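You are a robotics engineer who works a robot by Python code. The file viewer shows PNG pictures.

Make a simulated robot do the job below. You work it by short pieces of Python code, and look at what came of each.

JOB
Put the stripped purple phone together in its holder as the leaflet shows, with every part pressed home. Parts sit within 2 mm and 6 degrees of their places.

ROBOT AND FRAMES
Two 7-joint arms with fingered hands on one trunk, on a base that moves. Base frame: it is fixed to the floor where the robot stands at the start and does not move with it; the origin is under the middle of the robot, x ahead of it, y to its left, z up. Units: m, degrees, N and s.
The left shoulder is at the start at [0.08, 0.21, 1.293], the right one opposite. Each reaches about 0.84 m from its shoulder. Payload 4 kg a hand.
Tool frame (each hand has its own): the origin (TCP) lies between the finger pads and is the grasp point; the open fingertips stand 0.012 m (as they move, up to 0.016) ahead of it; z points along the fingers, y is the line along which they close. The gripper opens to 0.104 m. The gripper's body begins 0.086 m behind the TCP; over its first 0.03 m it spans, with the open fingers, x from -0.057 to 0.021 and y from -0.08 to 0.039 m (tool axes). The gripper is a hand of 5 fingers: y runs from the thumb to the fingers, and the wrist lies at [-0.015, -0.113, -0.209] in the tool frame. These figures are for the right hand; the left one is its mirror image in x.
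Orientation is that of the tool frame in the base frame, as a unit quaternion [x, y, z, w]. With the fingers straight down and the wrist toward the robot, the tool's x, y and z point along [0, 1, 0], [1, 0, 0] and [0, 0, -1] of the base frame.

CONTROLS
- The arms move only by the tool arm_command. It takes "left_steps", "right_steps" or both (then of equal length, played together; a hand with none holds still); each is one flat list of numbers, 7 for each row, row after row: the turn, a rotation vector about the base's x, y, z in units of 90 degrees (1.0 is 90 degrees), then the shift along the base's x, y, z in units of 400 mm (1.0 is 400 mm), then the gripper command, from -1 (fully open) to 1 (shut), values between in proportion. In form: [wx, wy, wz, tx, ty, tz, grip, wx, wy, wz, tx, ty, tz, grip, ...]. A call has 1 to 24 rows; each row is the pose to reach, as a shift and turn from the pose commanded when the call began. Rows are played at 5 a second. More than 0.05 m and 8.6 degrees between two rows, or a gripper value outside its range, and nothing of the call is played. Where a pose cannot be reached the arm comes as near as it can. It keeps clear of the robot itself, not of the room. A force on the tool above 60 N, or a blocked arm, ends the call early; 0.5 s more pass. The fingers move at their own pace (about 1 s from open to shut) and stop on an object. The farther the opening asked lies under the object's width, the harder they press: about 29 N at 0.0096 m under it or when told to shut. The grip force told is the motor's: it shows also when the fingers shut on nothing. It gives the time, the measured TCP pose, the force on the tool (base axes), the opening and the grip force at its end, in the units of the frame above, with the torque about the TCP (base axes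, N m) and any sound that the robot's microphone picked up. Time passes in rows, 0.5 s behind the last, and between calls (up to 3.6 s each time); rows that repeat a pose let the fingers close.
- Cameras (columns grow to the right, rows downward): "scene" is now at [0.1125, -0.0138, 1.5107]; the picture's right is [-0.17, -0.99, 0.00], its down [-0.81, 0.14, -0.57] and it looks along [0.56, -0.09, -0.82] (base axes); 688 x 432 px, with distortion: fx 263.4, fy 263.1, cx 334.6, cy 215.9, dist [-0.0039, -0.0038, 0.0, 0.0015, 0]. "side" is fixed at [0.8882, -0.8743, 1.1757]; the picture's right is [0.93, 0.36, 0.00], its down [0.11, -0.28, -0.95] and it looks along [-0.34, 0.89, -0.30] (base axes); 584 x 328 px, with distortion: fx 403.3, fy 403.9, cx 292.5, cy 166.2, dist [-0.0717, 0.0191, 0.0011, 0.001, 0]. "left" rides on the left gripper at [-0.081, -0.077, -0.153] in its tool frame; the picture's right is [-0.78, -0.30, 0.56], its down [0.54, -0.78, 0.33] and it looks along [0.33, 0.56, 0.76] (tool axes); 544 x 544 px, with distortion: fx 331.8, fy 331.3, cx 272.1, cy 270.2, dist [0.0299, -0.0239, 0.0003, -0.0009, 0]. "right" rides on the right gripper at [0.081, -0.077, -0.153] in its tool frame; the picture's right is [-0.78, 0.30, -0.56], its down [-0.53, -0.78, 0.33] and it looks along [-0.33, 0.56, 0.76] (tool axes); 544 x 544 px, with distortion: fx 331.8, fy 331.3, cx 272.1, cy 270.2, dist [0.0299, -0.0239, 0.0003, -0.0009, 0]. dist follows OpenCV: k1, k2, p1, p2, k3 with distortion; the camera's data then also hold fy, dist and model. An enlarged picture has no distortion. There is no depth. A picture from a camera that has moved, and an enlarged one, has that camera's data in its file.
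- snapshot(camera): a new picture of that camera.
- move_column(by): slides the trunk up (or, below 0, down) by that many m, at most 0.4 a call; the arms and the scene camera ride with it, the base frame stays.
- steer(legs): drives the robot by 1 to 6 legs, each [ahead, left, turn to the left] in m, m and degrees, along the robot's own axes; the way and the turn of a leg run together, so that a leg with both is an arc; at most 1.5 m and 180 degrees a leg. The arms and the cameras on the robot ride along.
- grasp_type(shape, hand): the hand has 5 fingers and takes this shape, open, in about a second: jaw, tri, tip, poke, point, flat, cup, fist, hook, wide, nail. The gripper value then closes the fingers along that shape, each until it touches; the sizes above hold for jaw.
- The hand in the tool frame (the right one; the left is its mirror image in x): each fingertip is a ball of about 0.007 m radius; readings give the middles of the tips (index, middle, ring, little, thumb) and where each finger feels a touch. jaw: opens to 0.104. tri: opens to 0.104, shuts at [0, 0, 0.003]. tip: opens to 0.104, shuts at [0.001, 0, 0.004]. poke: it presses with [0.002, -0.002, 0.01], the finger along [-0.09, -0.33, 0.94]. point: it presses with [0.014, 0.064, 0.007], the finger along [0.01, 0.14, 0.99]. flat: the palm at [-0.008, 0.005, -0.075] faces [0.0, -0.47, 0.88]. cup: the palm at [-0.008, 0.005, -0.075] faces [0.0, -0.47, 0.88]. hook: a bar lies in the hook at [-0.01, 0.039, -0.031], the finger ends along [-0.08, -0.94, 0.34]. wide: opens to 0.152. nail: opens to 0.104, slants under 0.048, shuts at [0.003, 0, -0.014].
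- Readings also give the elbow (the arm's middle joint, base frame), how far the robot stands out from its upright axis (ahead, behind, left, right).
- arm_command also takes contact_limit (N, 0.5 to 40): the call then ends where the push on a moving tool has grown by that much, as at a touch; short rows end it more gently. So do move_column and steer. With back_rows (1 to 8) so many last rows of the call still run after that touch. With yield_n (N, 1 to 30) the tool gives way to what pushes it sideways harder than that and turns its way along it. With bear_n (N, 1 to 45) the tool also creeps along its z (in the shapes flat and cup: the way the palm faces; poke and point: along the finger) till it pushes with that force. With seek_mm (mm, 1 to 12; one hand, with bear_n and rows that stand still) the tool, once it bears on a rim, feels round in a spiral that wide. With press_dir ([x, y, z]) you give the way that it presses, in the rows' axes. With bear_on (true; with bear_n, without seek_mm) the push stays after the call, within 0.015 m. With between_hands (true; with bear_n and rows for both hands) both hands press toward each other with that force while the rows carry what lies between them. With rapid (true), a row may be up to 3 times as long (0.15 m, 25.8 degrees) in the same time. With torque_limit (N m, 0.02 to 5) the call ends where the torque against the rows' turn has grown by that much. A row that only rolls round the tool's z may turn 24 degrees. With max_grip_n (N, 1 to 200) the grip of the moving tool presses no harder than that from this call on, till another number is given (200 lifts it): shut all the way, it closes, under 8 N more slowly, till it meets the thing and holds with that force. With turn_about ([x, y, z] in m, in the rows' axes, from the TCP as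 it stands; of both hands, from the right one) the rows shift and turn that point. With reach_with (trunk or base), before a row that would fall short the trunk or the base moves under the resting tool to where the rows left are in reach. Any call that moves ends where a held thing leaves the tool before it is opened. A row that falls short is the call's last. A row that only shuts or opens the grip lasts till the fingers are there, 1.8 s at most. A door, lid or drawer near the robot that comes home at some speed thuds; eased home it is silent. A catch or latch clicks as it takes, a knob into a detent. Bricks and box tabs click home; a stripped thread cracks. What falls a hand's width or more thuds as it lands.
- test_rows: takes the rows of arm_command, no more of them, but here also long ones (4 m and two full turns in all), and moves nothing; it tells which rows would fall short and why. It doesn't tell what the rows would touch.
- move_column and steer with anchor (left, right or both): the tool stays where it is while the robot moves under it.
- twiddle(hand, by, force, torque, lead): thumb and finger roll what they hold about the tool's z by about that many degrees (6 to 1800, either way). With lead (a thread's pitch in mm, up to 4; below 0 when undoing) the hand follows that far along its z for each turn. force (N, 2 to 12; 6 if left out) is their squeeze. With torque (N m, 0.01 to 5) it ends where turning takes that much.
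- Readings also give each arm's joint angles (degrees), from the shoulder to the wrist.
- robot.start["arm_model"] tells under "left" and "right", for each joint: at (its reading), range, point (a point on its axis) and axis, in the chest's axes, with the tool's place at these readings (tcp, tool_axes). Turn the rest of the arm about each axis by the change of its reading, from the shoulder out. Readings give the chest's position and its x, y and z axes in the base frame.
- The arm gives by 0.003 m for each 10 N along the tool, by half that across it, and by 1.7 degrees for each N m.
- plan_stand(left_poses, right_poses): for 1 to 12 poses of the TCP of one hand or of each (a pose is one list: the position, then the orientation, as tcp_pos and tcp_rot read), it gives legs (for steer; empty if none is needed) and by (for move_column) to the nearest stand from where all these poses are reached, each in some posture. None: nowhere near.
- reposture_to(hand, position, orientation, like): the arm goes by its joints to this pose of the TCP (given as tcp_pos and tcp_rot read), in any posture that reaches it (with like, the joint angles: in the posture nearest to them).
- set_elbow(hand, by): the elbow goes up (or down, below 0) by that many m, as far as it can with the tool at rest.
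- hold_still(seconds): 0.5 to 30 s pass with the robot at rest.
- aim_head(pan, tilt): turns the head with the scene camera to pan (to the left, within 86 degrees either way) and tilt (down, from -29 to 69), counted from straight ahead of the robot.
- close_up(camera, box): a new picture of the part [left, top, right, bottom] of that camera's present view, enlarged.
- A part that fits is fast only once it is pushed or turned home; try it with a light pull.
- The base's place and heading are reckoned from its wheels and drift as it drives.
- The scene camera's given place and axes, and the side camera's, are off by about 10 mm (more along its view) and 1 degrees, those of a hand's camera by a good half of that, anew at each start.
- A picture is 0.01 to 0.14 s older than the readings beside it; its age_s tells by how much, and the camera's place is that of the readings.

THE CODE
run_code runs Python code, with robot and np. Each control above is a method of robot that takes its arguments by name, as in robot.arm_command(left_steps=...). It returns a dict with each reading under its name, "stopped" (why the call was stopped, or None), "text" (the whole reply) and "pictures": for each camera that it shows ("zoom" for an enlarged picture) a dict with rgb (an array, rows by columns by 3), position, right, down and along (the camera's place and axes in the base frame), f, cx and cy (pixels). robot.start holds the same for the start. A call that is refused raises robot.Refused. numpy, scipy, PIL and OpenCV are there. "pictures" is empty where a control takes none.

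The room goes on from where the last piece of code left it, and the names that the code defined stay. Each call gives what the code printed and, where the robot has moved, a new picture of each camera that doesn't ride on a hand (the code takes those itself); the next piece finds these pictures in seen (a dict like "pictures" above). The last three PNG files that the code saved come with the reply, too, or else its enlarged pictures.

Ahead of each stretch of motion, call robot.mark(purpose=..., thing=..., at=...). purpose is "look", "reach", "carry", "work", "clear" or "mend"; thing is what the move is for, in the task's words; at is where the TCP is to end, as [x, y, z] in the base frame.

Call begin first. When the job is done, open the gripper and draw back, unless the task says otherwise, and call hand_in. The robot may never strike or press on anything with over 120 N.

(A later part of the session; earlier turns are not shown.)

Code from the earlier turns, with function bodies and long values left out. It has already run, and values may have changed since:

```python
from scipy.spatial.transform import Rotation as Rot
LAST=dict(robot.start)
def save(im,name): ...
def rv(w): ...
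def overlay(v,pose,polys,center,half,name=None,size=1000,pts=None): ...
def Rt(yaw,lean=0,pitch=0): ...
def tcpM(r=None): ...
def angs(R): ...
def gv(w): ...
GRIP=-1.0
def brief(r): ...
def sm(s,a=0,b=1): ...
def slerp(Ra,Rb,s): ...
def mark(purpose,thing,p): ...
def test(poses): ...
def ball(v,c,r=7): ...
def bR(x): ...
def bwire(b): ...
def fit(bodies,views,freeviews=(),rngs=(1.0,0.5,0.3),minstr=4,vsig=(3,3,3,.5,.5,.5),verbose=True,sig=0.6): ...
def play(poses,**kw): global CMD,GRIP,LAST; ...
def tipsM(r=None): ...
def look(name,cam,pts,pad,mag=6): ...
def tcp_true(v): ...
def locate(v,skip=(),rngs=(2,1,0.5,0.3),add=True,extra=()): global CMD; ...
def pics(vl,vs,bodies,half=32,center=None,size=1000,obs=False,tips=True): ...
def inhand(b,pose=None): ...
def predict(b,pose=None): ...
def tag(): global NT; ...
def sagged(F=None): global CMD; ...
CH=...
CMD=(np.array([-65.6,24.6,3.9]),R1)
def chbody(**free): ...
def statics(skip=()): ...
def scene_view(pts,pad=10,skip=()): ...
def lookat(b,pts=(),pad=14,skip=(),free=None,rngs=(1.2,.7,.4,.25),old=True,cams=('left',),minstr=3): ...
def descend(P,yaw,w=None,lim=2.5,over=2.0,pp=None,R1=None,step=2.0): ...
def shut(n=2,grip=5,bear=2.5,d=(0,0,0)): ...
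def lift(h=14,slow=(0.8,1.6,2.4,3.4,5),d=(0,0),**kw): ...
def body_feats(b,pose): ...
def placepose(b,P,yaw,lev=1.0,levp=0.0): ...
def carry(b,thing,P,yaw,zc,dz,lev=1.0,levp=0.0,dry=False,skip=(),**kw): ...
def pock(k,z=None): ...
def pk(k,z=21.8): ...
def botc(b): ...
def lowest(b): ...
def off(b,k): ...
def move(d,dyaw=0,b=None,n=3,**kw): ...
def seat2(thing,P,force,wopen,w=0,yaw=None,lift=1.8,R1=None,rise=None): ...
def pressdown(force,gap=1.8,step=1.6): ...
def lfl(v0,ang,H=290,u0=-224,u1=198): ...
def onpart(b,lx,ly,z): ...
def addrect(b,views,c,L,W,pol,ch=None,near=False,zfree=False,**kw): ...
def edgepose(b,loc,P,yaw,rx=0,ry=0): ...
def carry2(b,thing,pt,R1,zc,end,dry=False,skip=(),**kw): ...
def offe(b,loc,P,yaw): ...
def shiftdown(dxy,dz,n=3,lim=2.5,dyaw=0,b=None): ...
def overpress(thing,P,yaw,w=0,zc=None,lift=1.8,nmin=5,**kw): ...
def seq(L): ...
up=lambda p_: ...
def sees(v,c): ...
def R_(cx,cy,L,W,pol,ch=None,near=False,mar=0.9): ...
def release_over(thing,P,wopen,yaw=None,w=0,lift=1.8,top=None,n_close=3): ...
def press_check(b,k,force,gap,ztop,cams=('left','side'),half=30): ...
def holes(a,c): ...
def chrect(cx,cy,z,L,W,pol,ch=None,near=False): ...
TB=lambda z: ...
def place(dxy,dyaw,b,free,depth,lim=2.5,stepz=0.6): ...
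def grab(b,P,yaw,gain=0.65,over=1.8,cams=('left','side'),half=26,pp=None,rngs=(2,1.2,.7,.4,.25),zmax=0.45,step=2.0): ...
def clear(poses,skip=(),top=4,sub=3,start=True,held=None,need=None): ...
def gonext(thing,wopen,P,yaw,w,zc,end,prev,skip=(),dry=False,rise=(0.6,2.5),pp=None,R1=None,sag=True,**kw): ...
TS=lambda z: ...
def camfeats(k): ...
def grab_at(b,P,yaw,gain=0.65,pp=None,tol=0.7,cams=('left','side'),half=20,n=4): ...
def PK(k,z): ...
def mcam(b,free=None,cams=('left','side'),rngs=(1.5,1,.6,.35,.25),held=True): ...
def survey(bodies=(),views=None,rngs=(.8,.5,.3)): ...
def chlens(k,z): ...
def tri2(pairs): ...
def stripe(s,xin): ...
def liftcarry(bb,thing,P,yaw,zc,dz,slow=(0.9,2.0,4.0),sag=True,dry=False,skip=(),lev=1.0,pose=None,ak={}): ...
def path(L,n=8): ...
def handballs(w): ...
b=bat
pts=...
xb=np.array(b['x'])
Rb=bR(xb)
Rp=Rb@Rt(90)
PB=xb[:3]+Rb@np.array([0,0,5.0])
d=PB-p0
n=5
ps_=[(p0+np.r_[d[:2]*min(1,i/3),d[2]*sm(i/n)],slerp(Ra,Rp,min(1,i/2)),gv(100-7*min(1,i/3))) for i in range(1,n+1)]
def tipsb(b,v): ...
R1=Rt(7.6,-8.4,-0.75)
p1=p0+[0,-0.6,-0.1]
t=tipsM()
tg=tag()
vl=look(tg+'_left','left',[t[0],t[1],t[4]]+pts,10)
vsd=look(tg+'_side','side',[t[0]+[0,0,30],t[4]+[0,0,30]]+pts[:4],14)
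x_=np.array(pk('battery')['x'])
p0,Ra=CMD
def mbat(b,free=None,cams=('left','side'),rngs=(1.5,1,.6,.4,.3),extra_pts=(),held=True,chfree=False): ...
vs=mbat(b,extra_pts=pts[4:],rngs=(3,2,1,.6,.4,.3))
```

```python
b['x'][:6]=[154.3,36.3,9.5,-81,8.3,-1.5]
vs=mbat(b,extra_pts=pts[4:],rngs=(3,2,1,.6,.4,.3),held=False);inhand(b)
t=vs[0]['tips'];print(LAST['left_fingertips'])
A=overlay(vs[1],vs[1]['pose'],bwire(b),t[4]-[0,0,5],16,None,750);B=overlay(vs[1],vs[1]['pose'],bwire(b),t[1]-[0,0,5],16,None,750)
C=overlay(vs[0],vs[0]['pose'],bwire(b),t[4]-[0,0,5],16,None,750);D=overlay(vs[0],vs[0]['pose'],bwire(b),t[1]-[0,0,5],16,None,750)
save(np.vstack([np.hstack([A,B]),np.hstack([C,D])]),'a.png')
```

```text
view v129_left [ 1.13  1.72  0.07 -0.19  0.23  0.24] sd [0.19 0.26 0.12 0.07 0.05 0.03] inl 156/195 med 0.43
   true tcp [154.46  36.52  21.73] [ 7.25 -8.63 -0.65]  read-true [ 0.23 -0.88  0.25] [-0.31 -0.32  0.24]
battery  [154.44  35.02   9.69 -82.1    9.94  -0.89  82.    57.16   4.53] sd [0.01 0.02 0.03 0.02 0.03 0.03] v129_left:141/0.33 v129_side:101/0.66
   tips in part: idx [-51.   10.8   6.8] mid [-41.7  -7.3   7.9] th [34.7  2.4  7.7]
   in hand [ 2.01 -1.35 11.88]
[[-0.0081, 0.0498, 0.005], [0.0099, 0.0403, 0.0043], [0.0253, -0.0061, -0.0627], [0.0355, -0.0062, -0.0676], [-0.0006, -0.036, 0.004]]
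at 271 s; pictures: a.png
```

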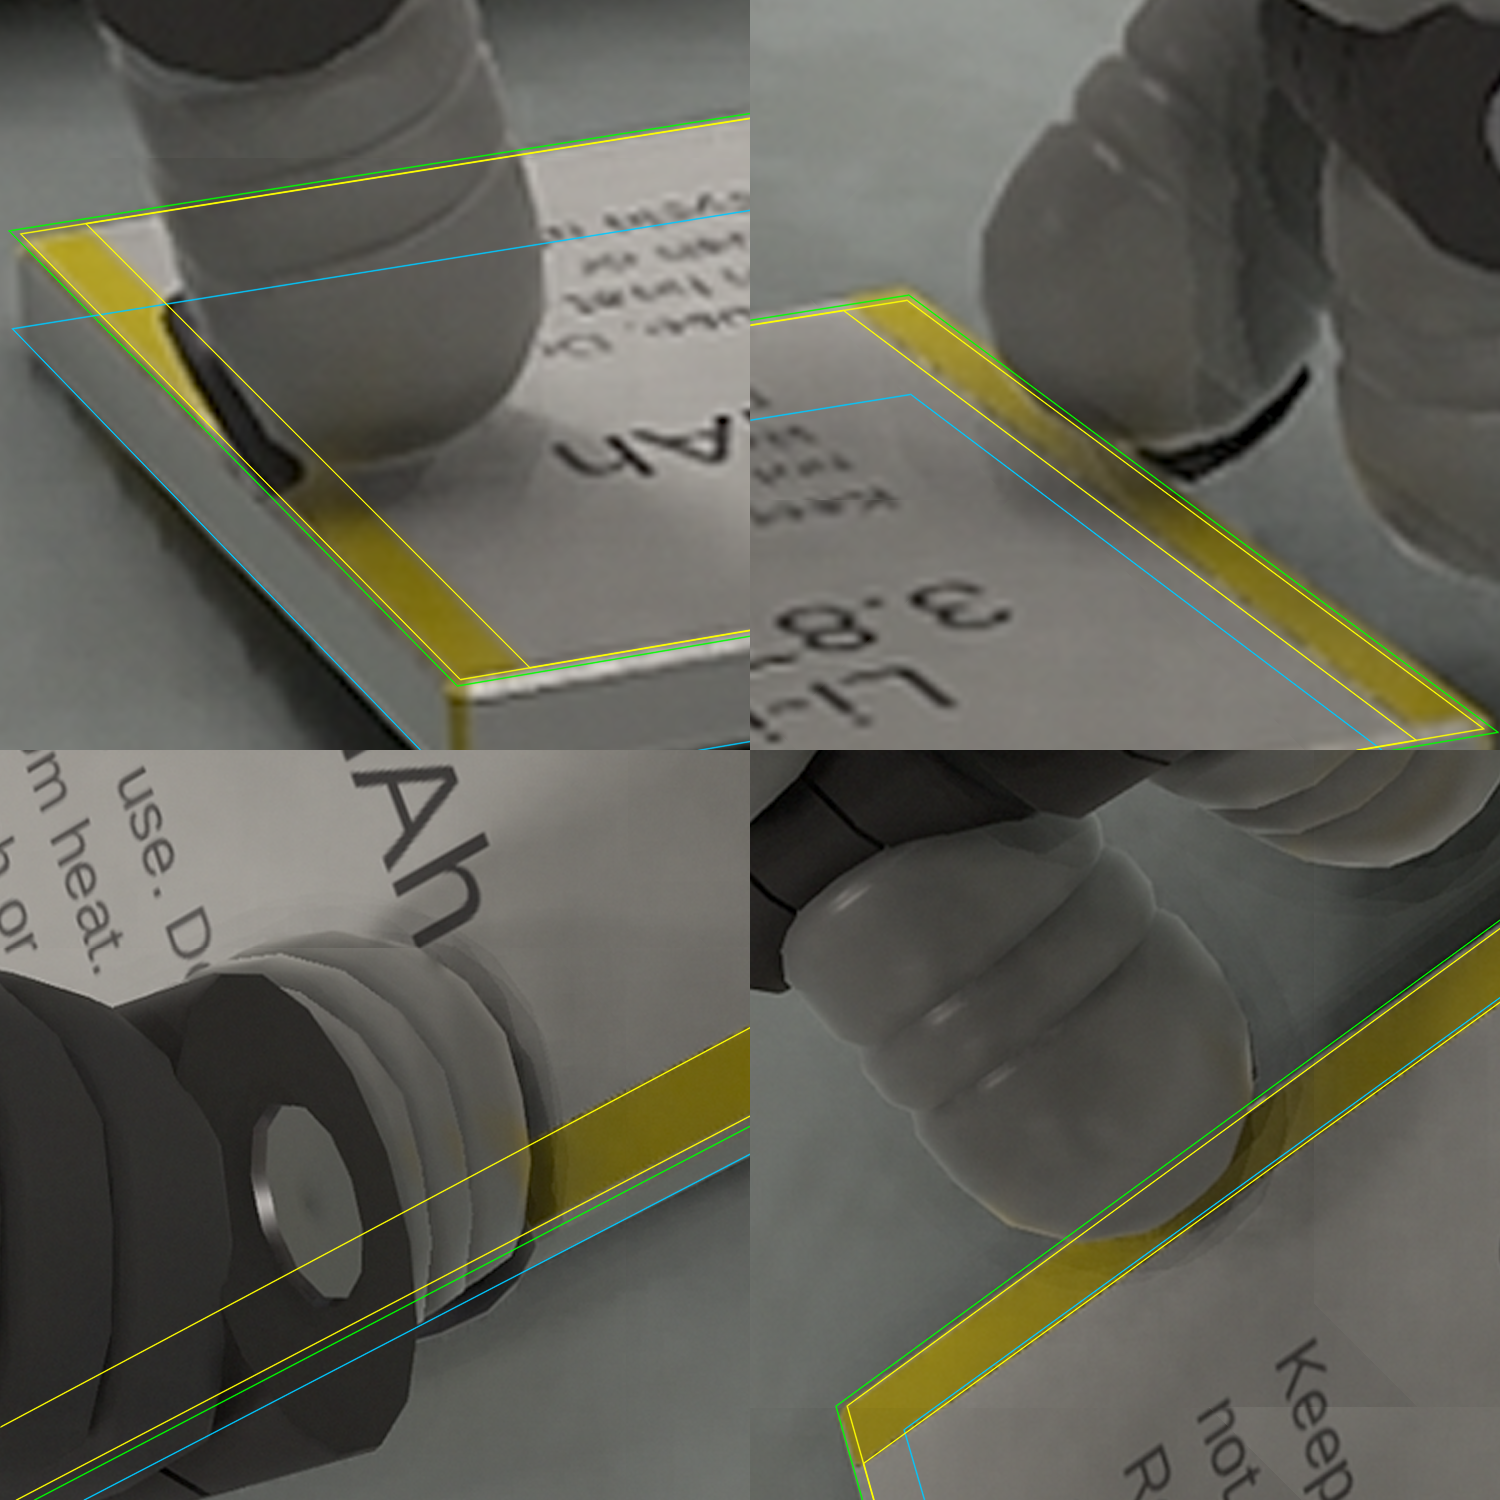

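```python
xb=np.array(b['x']);xb[2]=9.5;xb[4]=8.7;xb[5]=-1.3;Rb=bR(xb)
Rp=Rb@Rt(90,-6,0.5);PB=xb[:3]+Rb@np.array([0,-0.3,5.2]);print(np.round(PB,1),np.round(angs(Rp),1))
mark('mend','battery',PB)
p0,Ra=CMD;d=PB-p0;print(np.round(d,2))
ps_=[(p0,Ra,-1.0)]+[(p0+np.r_[d[:2]*min(1,i/2),d[2]*sm(i/4)],slerp(Ra,Rp,min(1,i/2)),-1.0) for i in range(1,5)]
test(ps_)
r=play(ps_,contact_limit=3)
b['x'][:6]=xb[:6]
vs=mbat(b,extra_pts=pts[4:],rngs=(3,2,1,.6,.4,.3),held=False);pics(vs[0],vs[1],[b],half=66,size=1200)
print('tcp in part',np.round((CMD[0]-b['x'][:3])@bR(np.array(b['x'])),2))
```

```text
[153.4  35.   14.6] [  8.  -14.7  -0.8]
[-1.11 -1.53 -7.13]
every row is in reach
left fingertips at the last pose, as now bent (base frame): [[0.741, -0.248, 0.813], [0.723, -0.241, 0.81], [0.668, -0.247, 0.871], [0.66, -0.238, 0.873], [0.672, -0.298, 0.813]]
t=276.9 stop: None | tcp [154.34  34.92  17.07] ang [  8.12 -14.92  -0.88] F [ 0.5  0.6 -0.2] w 97.2 gf 0.0 idx [-7.3 54.3  4. ] th [ -0.7 -60.3   0.9]
   > left joints allow a turn about the tool's z of: [220.0, -140.0]
    err [ 0.98 -0.06  2.48] [-0.02 -0.23  0.07]
view v130_left [-0.05  0.97 -1.04 -0.1   0.04  0.13] sd [0.22 0.27 0.12 0.08 0.06 0.03] inl 140/165 med 0.41
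   true tcp [153.43  35.26  15.76] [  8.24 -14.77  -0.97]  read-true [ 0.9  -0.33  1.31] [-0.11 -0.15  0.09]
battery  [154.66  34.8    9.68 -82.31   8.75  -1.25  82.    57.16   4.53] sd [0.01 0.01 0.02 0.02 0.04 0.02] v130_left:129/0.35 v130_side:217/0.15
   tips in part: idx [-54.9   7.1   3.3] mid [-59.1  -9.    1.7] th [59.8  1.   5. ]
tcp in part [-0.49 -0.22  6.19]
at 288 s; pictures: scene, side, a.png, b.png
```

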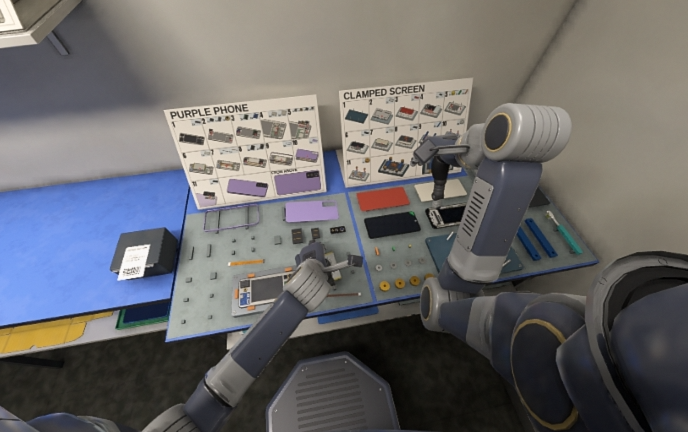

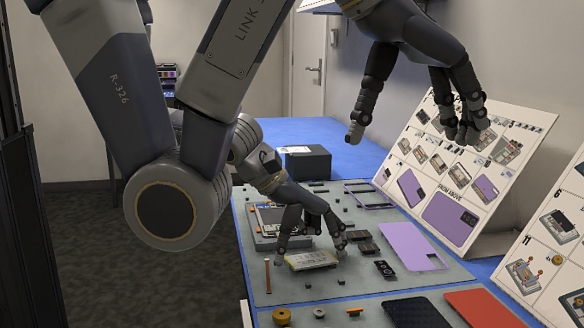

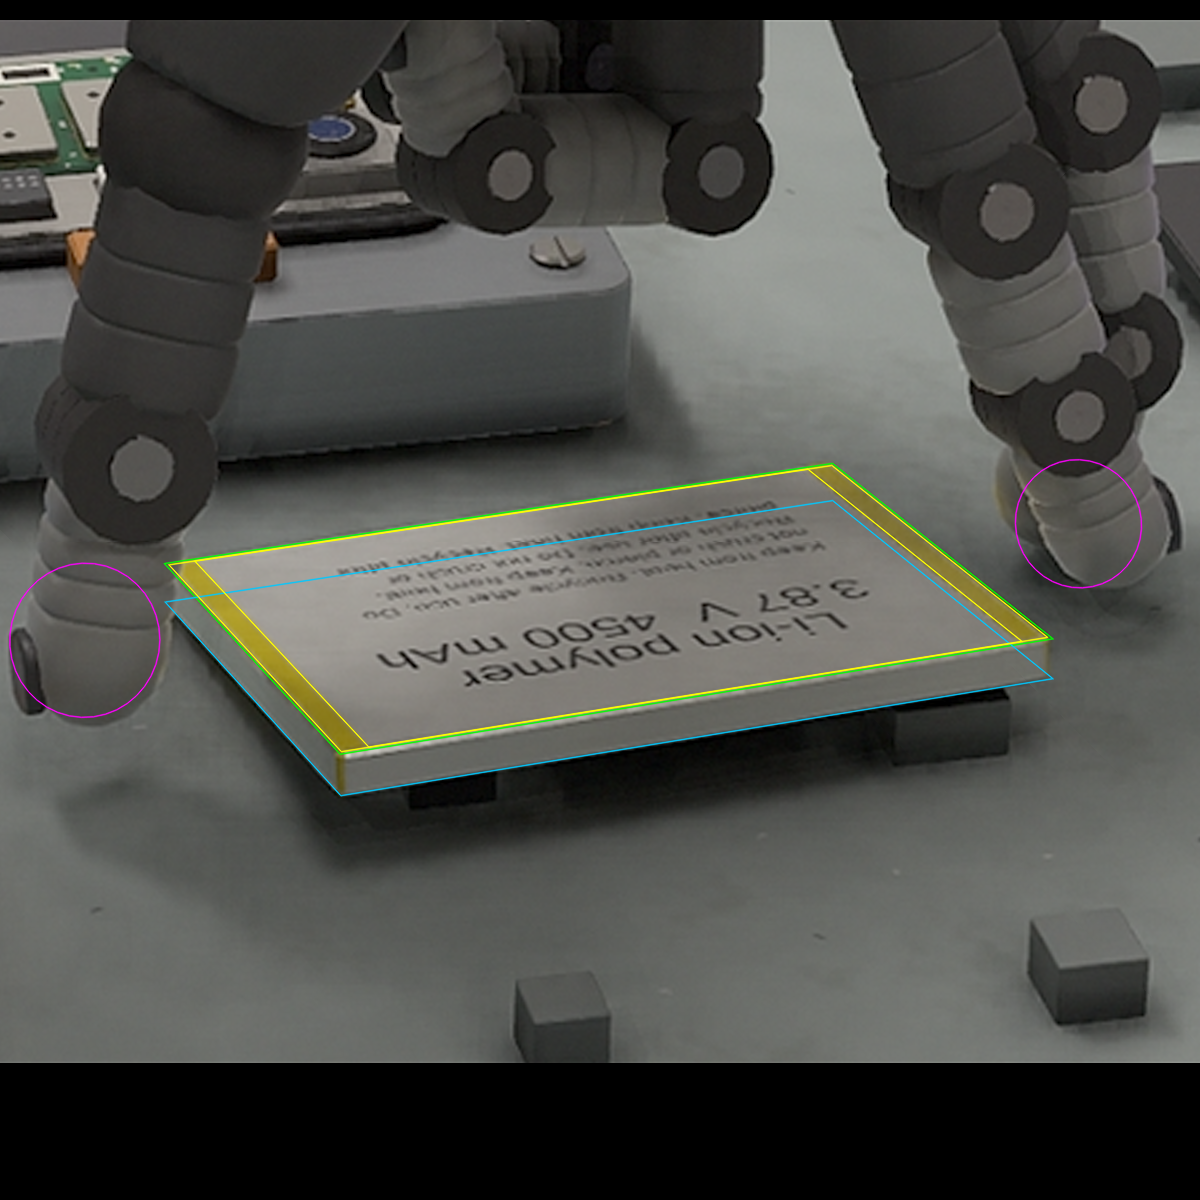

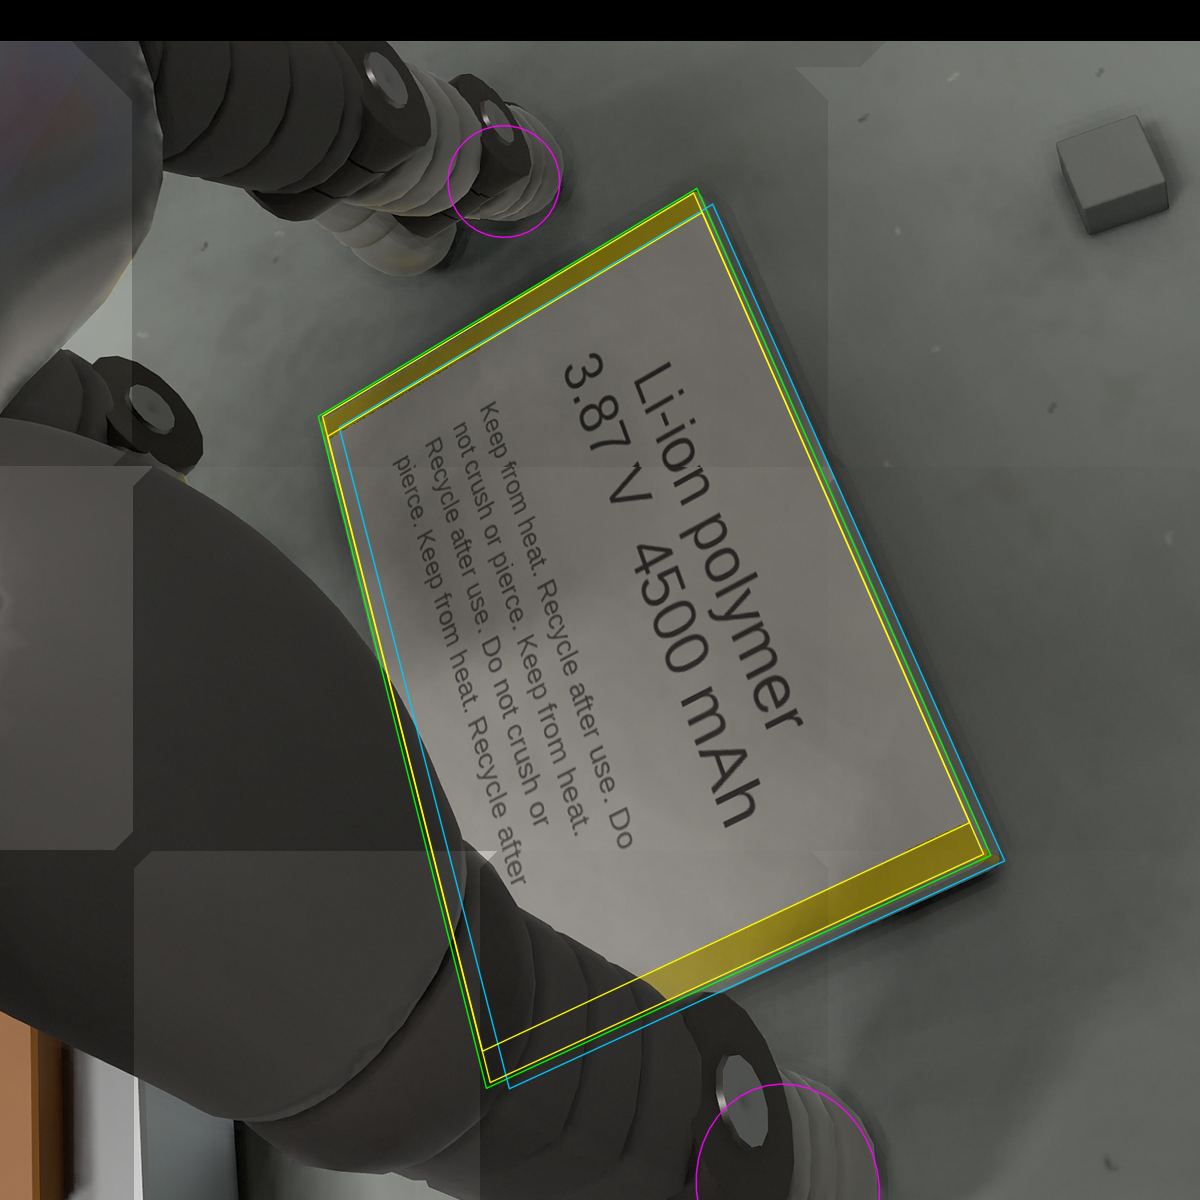

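```python
p0,Ra=CMD;p1=p0+[0,-0.3,-1.6]
r=play([((p0+p1)/2,Ra,-1.0),(p1,Ra,-1.0),(p1,Ra,-1.0),(p1,Ra,1.0),(p1,Ra,1.0)],max_grip_n=8)
vs=mbat(b,extra_pts=pts[4:],rngs=(3,2,1,.6,.4,.3),held=False);inhand(b);pics(vs[0],vs[1],[b],half=62,size=1200)
print('tcp in part',np.round((CMD[0]-b['x'][:3])@bR(np.array(b['x'])),2))
```

```text
t=292.4 stop: None | tcp [153.2   35.56  15.17] ang [  7.78 -14.9   -0.21] F [0.4 1.  3.2] w 89.2 gf 0.2 idx [-9.4 55.2  4.1] th [  0.1 -50.8   2.3]
   > left_mean force: [0.66, 0.49, 2.67]
   > left_touch: [-, [0.0127, 0.0491, 0.0112], -, -, -]
   > left joints allow a turn about the tool's z of: [220.0, -140.0]
    err [-0.23  0.61  1.01] [ 0.74 -0.03 -0.26]
view v131_left [ 0.27  1.16  0.11 -0.24 -0.    0.19] sd [0.21 0.27 0.11 0.08 0.06 0.03] inl 142/168 med 0.46
   true tcp [153.05  35.21  15.01] [  8.08 -14.78  -0.56]  read-true [0.15 0.36 0.16] [-0.3  -0.12  0.35]
battery  [154.27  34.65   9.51 -82.49   8.43  -1.77  82.    57.16   4.53] sd [0.02 0.02 0.03 0.03 0.04 0.03] v131_left:116/0.46 v131_side:106/0.67
   tips in part: idx [-55.9   9.    3.8] mid [-48.4  -9.1   2.4] th [50.2  0.3  2.2]
   in hand [ 0.31 -0.67  5.61]
tcp in part [-0.54 -0.32  5.63]
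at 293 s; pictures: scene, side, a.png, b.png
```

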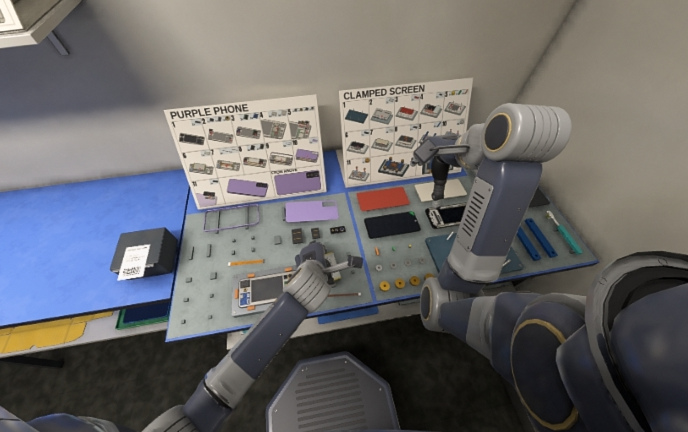

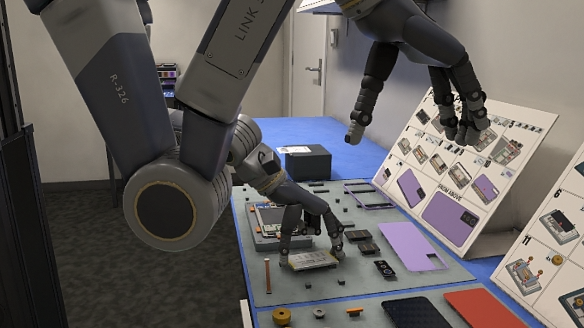

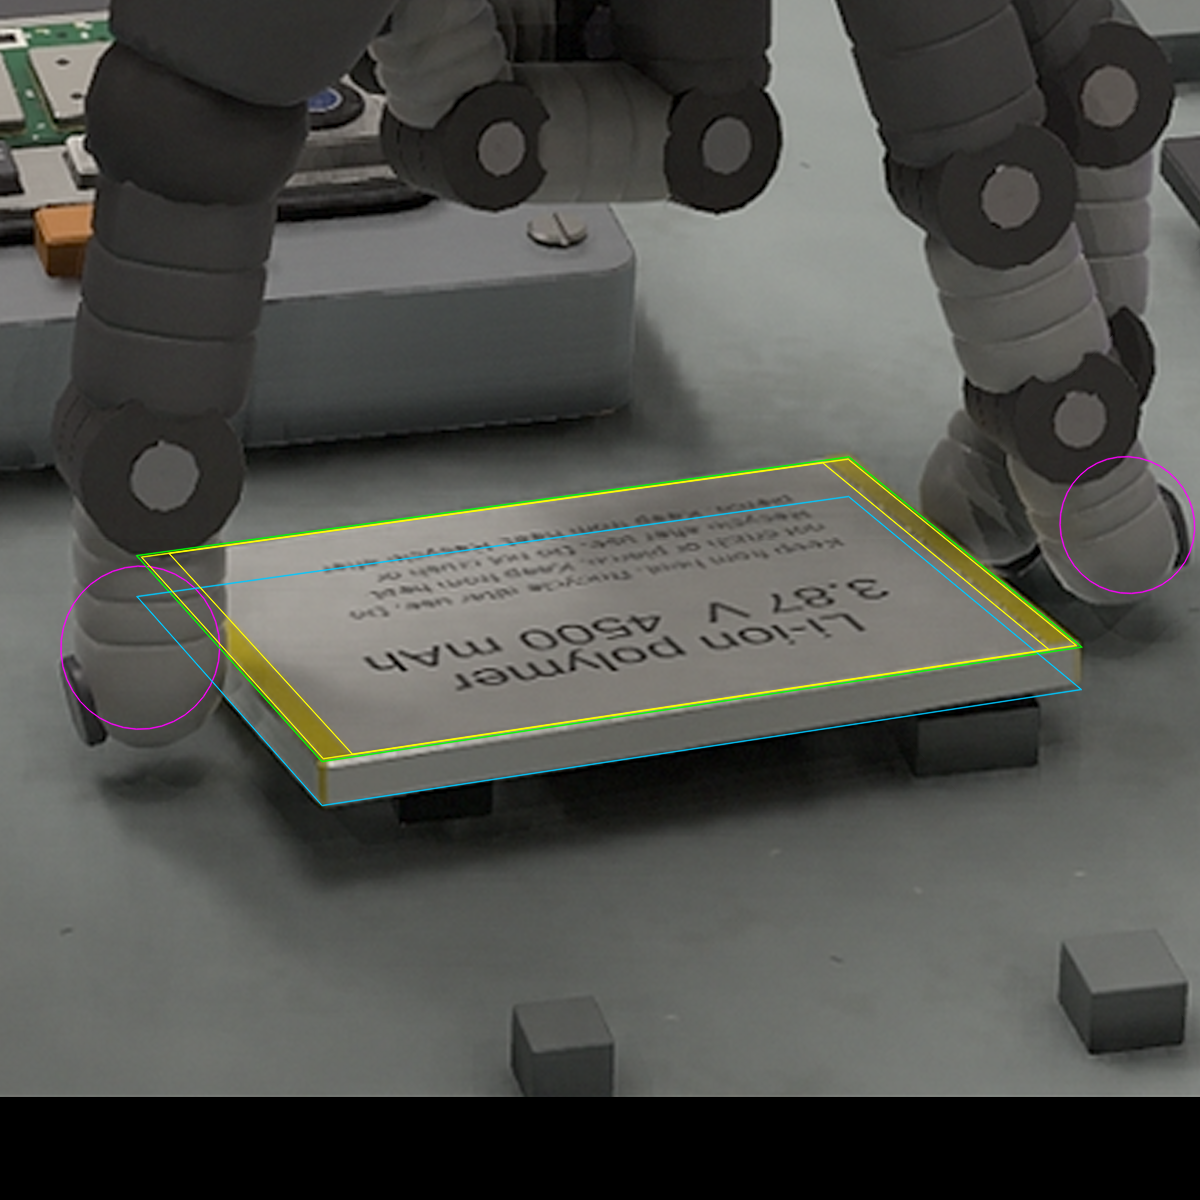

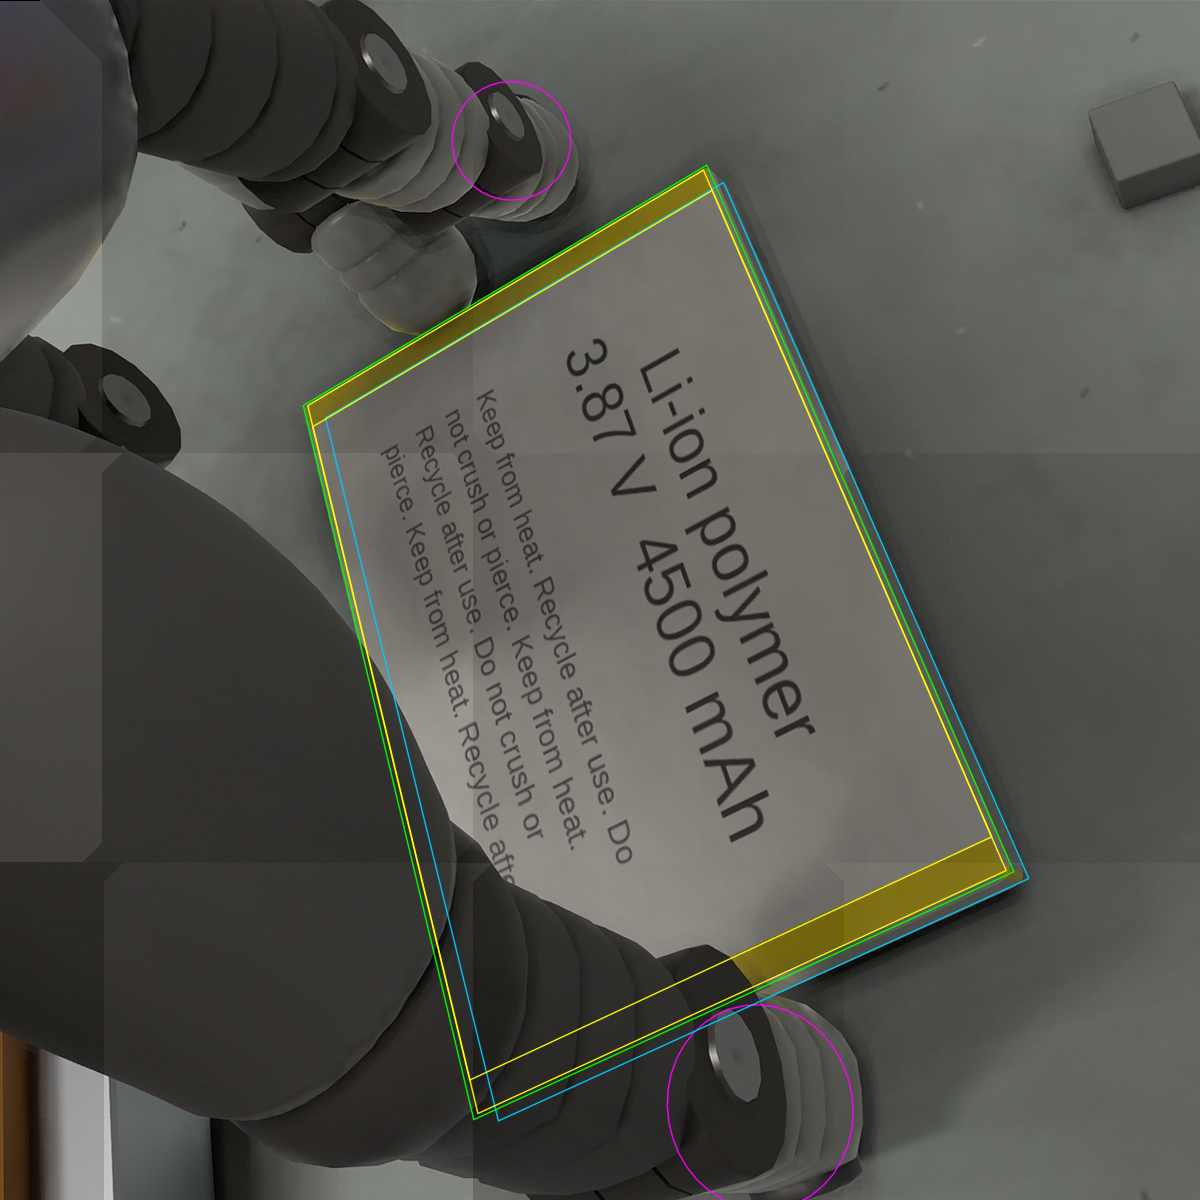

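```python
r=robot.snapshot(camera='side');LAST=r;brief(r);print(r['text'][:900])
vs=mbat(b,extra_pts=pts[4:],rngs=(3,2,1,.6,.4,.3),held=False);inhand(b);pics(vs[0],vs[1],[b],half=62,size=1200)
print('tcp in part',np.round((CMD[0]-b['x'][:3])@bR(np.array(b['x'])),2))
```

```text
Traceback (most recent call last):
  File "code180", line 1, in <module>
    r=robot.snapshot(camera='side');LAST=r;brief(r);print(r['text'][:900])
                                           ~~~~~^^^
  File "code22", line 25, in brief
    p,R=tcpM(r);F=RB.T@np.array(r['left_wrist_force']);ft=np.array(r['left_fingertips'])*1000
        ~~~~^^^
  File "code22", line 10, in tcpM
    return QG@toB(r['left_tcp_pos'])+TG, QG@RB.T@Rot.from_quat(r['left_tcp_rot']).as_matrix()
                  ~^^^^^^^^^^^^^^^^
KeyError: 'left_tcp_pos'
at 293 s; pictures: none, as the robot has not moved
```

```python
print(list(r.keys()))
mark('mend','battery',CMD[0])
r=robot.hold_still(seconds=0.5);LAST=r;brief(r);CMD=tcpM(r)
vs=mbat(b,extra_pts=pts[4:],rngs=(3,2,1,.6,.4,.3),held=False);inhand(b);pics(vs[0],vs[1],[b],half=62,size=1200)
print('tcp in part',np.round((CMD[0]-b['x'][:3])@bR(np.array(b['x'])),2))
```

```text
['stopped', 'text', 'taken', 'pictures']
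t=293.4 stop: None | tcp [153.53  35.34  15.47] ang [  7.78 -14.9   -0.21] F [0.5 1.2 3.8] w 84.2 gf 7.8 idx [-8.6 49.1  5.6] th [ -1.2 -46.    4. ]
   > left_mean force: [0.76, 0.55, 3.78]
   > left_touch: [-, [0.0099, 0.0445, 0.0086], -, -, [-0.0011, -0.0408, 0.0047]]
view v132_left [ 0.12  1.16 -0.   -0.25 -0.    0.19] sd [0.22 0.27 0.11 0.08 0.06 0.03] inl 136/166 med 0.48
   true tcp [153.15  34.89  14.97] [  8.07 -14.78  -0.58]  read-true [0.38 0.45 0.5 ] [-0.29 -0.11  0.37]
battery  [154.38  36.31   9.75 -81.89   8.45  -2.26  82.    57.16   4.53] sd [0.01 0.02 0.03 0.02 0.04 0.03] v132_left:133/0.28 v132_side:85/0.98
   tips in part: idx [-47.8   8.6   2.1] mid [-45.3  -8.6   2.9] th [47.3  0.9  0.1]
   in hand [-0.03  1.28  5.4 ]
tcp in part [ 1.44 -0.63  5.32]
at 293 s; pictures: scene, side, a.png, b.png
```

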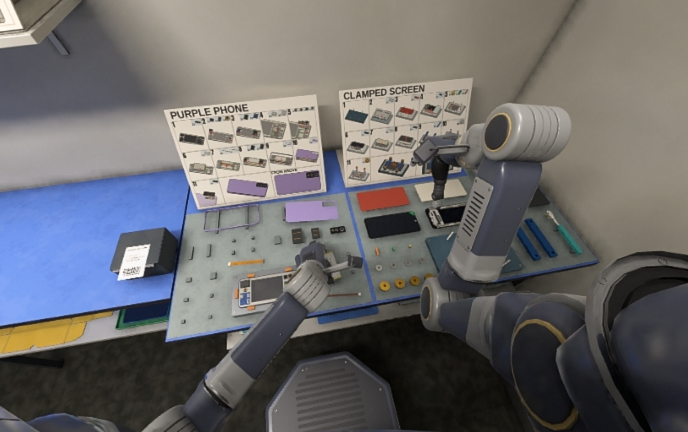

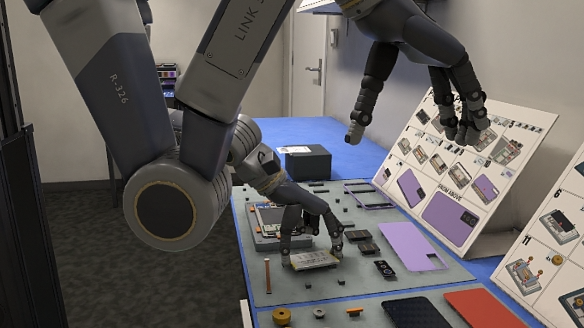

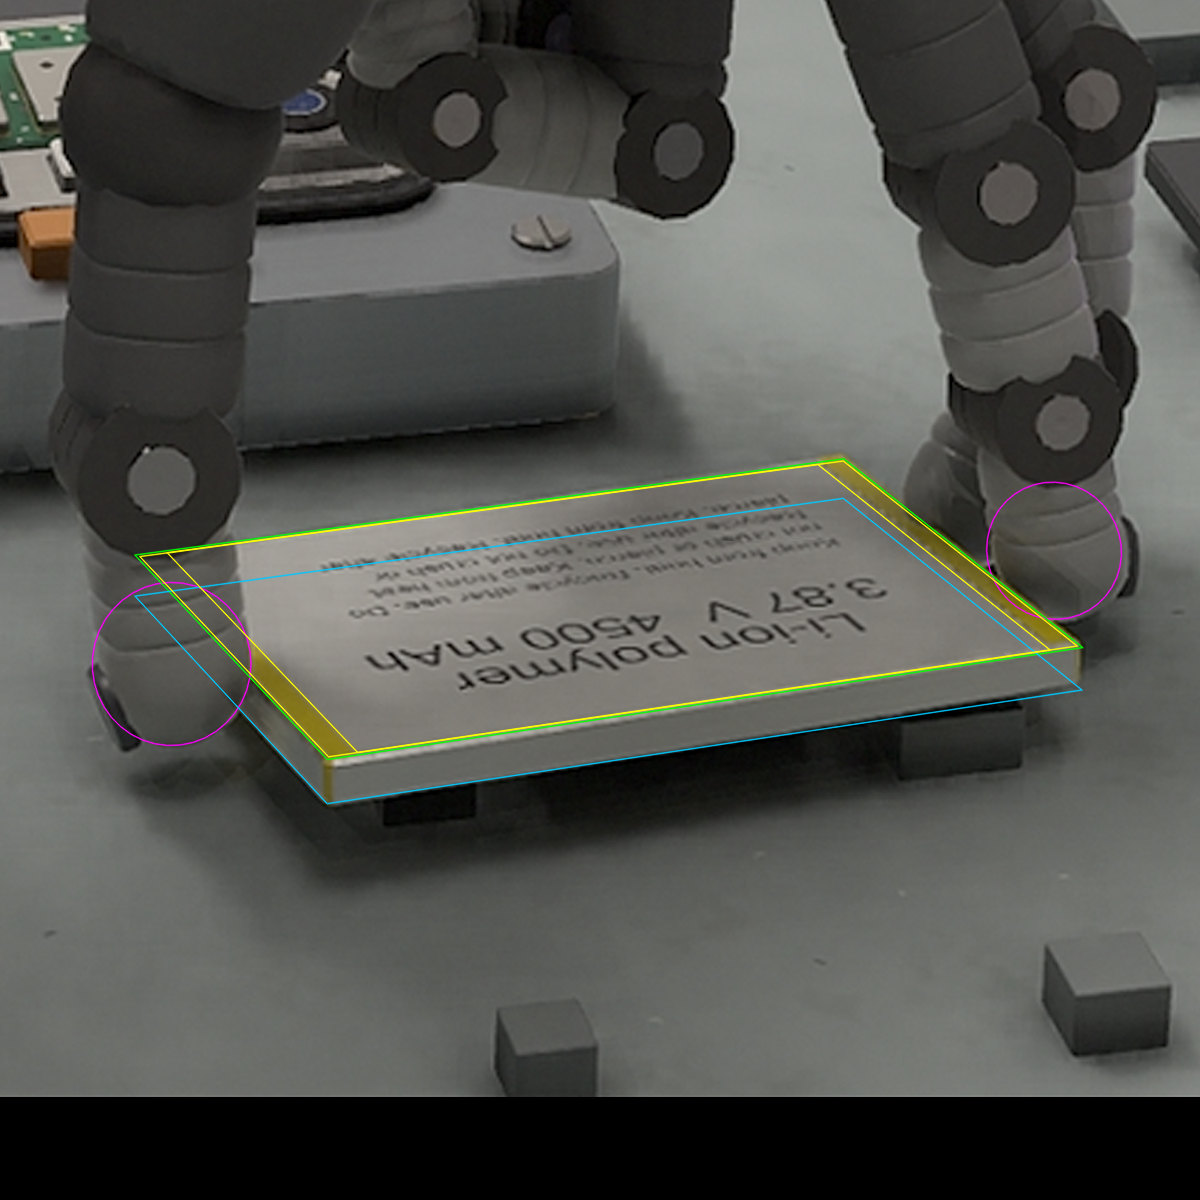

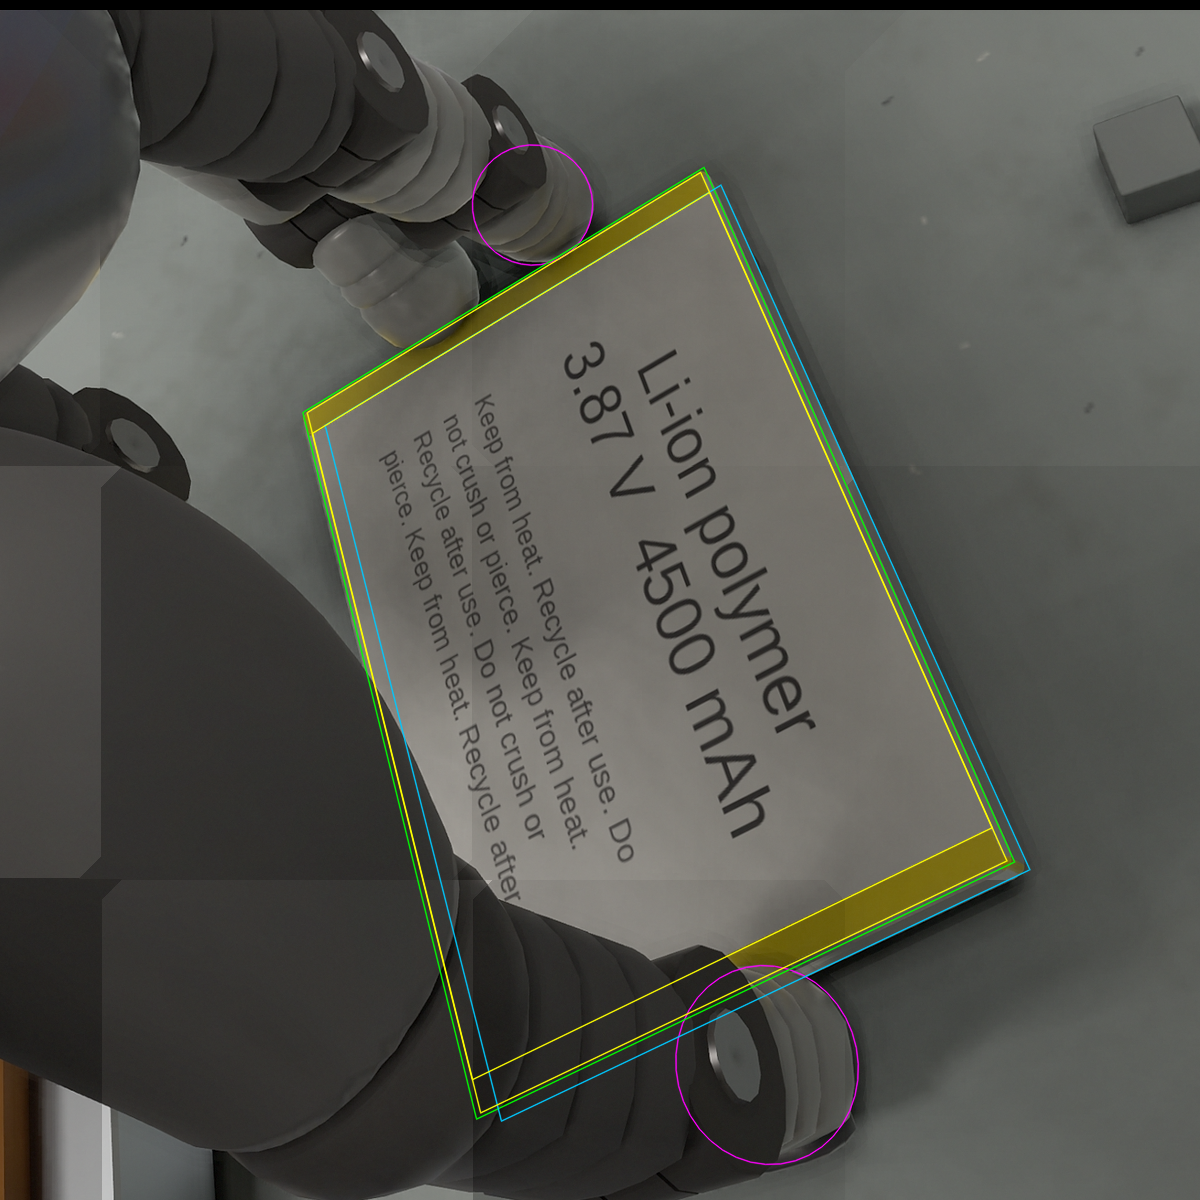

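```python
t=vs[0]['tips'];xb=np.array(b['x']);Rb=bR(xb)
def circs(v,c,r): return [(ball(v,c,r),(255,0,255))]
cm=xb[:3]+Rb@np.array([-46.5,-8.6,1.0]);ci=xb[:3]+Rb@np.array([-47.8,8.6,1.0]);cc=(cm+ci)/2
A=overlay(vs[1],vs[1]['pose'],bwire(b)+circs(vs[1],cm,6.5)+circs(vs[1],ci,6.5),cc,16,None,800)
C=overlay(vs[0],vs[0]['pose'],bwire(b)+circs(vs[0],cm,6.5)+circs(vs[0],ci,6.5),cc,22,None,800)
save(np.hstack([A,C]),'a.png');print(np.round(cm,1),np.round(ci,1))
```

```text
[139.5  81.2   7.7] [156.2  84.8  10.1]
at 293 s; pictures: a.png
```

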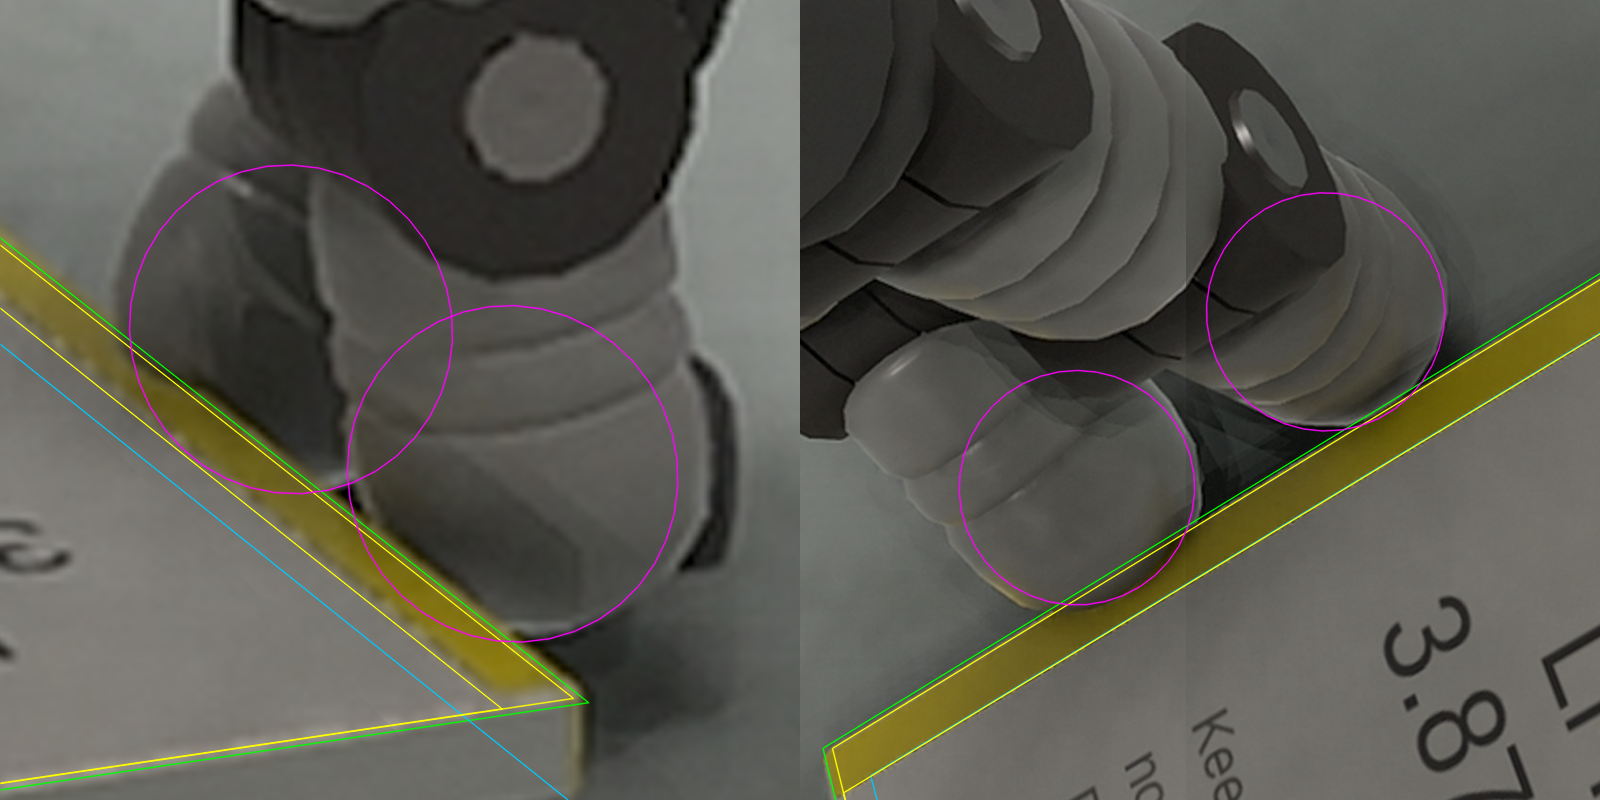

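```python
mark('carry','battery',[x_[0],x_[1],33])
sagged();p0,Ra=CMD
r=play([(p0+[0,0,z_],Ra,1.0) for z_ in (1.0,2.4,4.6,7.5)])
vs=mbat(b,extra_pts=pts[4:],rngs=(3,2,1,.6,.4,.3));pics(vs[0],vs[1],[b],half=62,size=1100)
```

```text
t=294.7 stop: None | tcp [152.92  33.7   21.27] ang [  8.01 -14.77  -0.81] F [-1.2 -1.5  0.7] w 80.8 gf 7.2 idx [-8.9 46.8  5.4] th [ -0.4 -43.4   3.5]
   > left_touch: [-, [0.0052, 0.0438, 0.0113], -, -, [-0.0008, -0.0376, 0.004]]
   > left joints allow a turn about the tool's z of: [230.0, -140.0]
    err [-0.17 -1.   -0.06] [-0.21 -0.01 -0.12]
view v133_left [ 0.79  1.95 -0.82 -0.22  0.09  0.17] sd [0.22 0.29 0.12 0.08 0.06 0.03] inl 141/172 med 0.56
   true tcp [152.83  34.3   20.42] [  8.22 -14.61  -0.94]  read-true [ 0.09 -0.6   0.85] [-0.21 -0.15  0.14]
battery  [153.62  37.28  12.54 -81.16   7.75  -6.67  82.    57.16   4.53] sd [0.02 0.02 0.03 0.02 0.04 0.02] v133_left:117/0.41 v133_side:116/0.76
   in hand [0.81 2.97 7.89]
   tilt in hand [173.1   5.5 -91.4]
   tips in part: idx [-43.1   9.9   7.9] mid [-40.6  -7.2   7.6] th [46.6  0.1 -0.1]
at 295 s; pictures: scene, side, a.png, b.png
```

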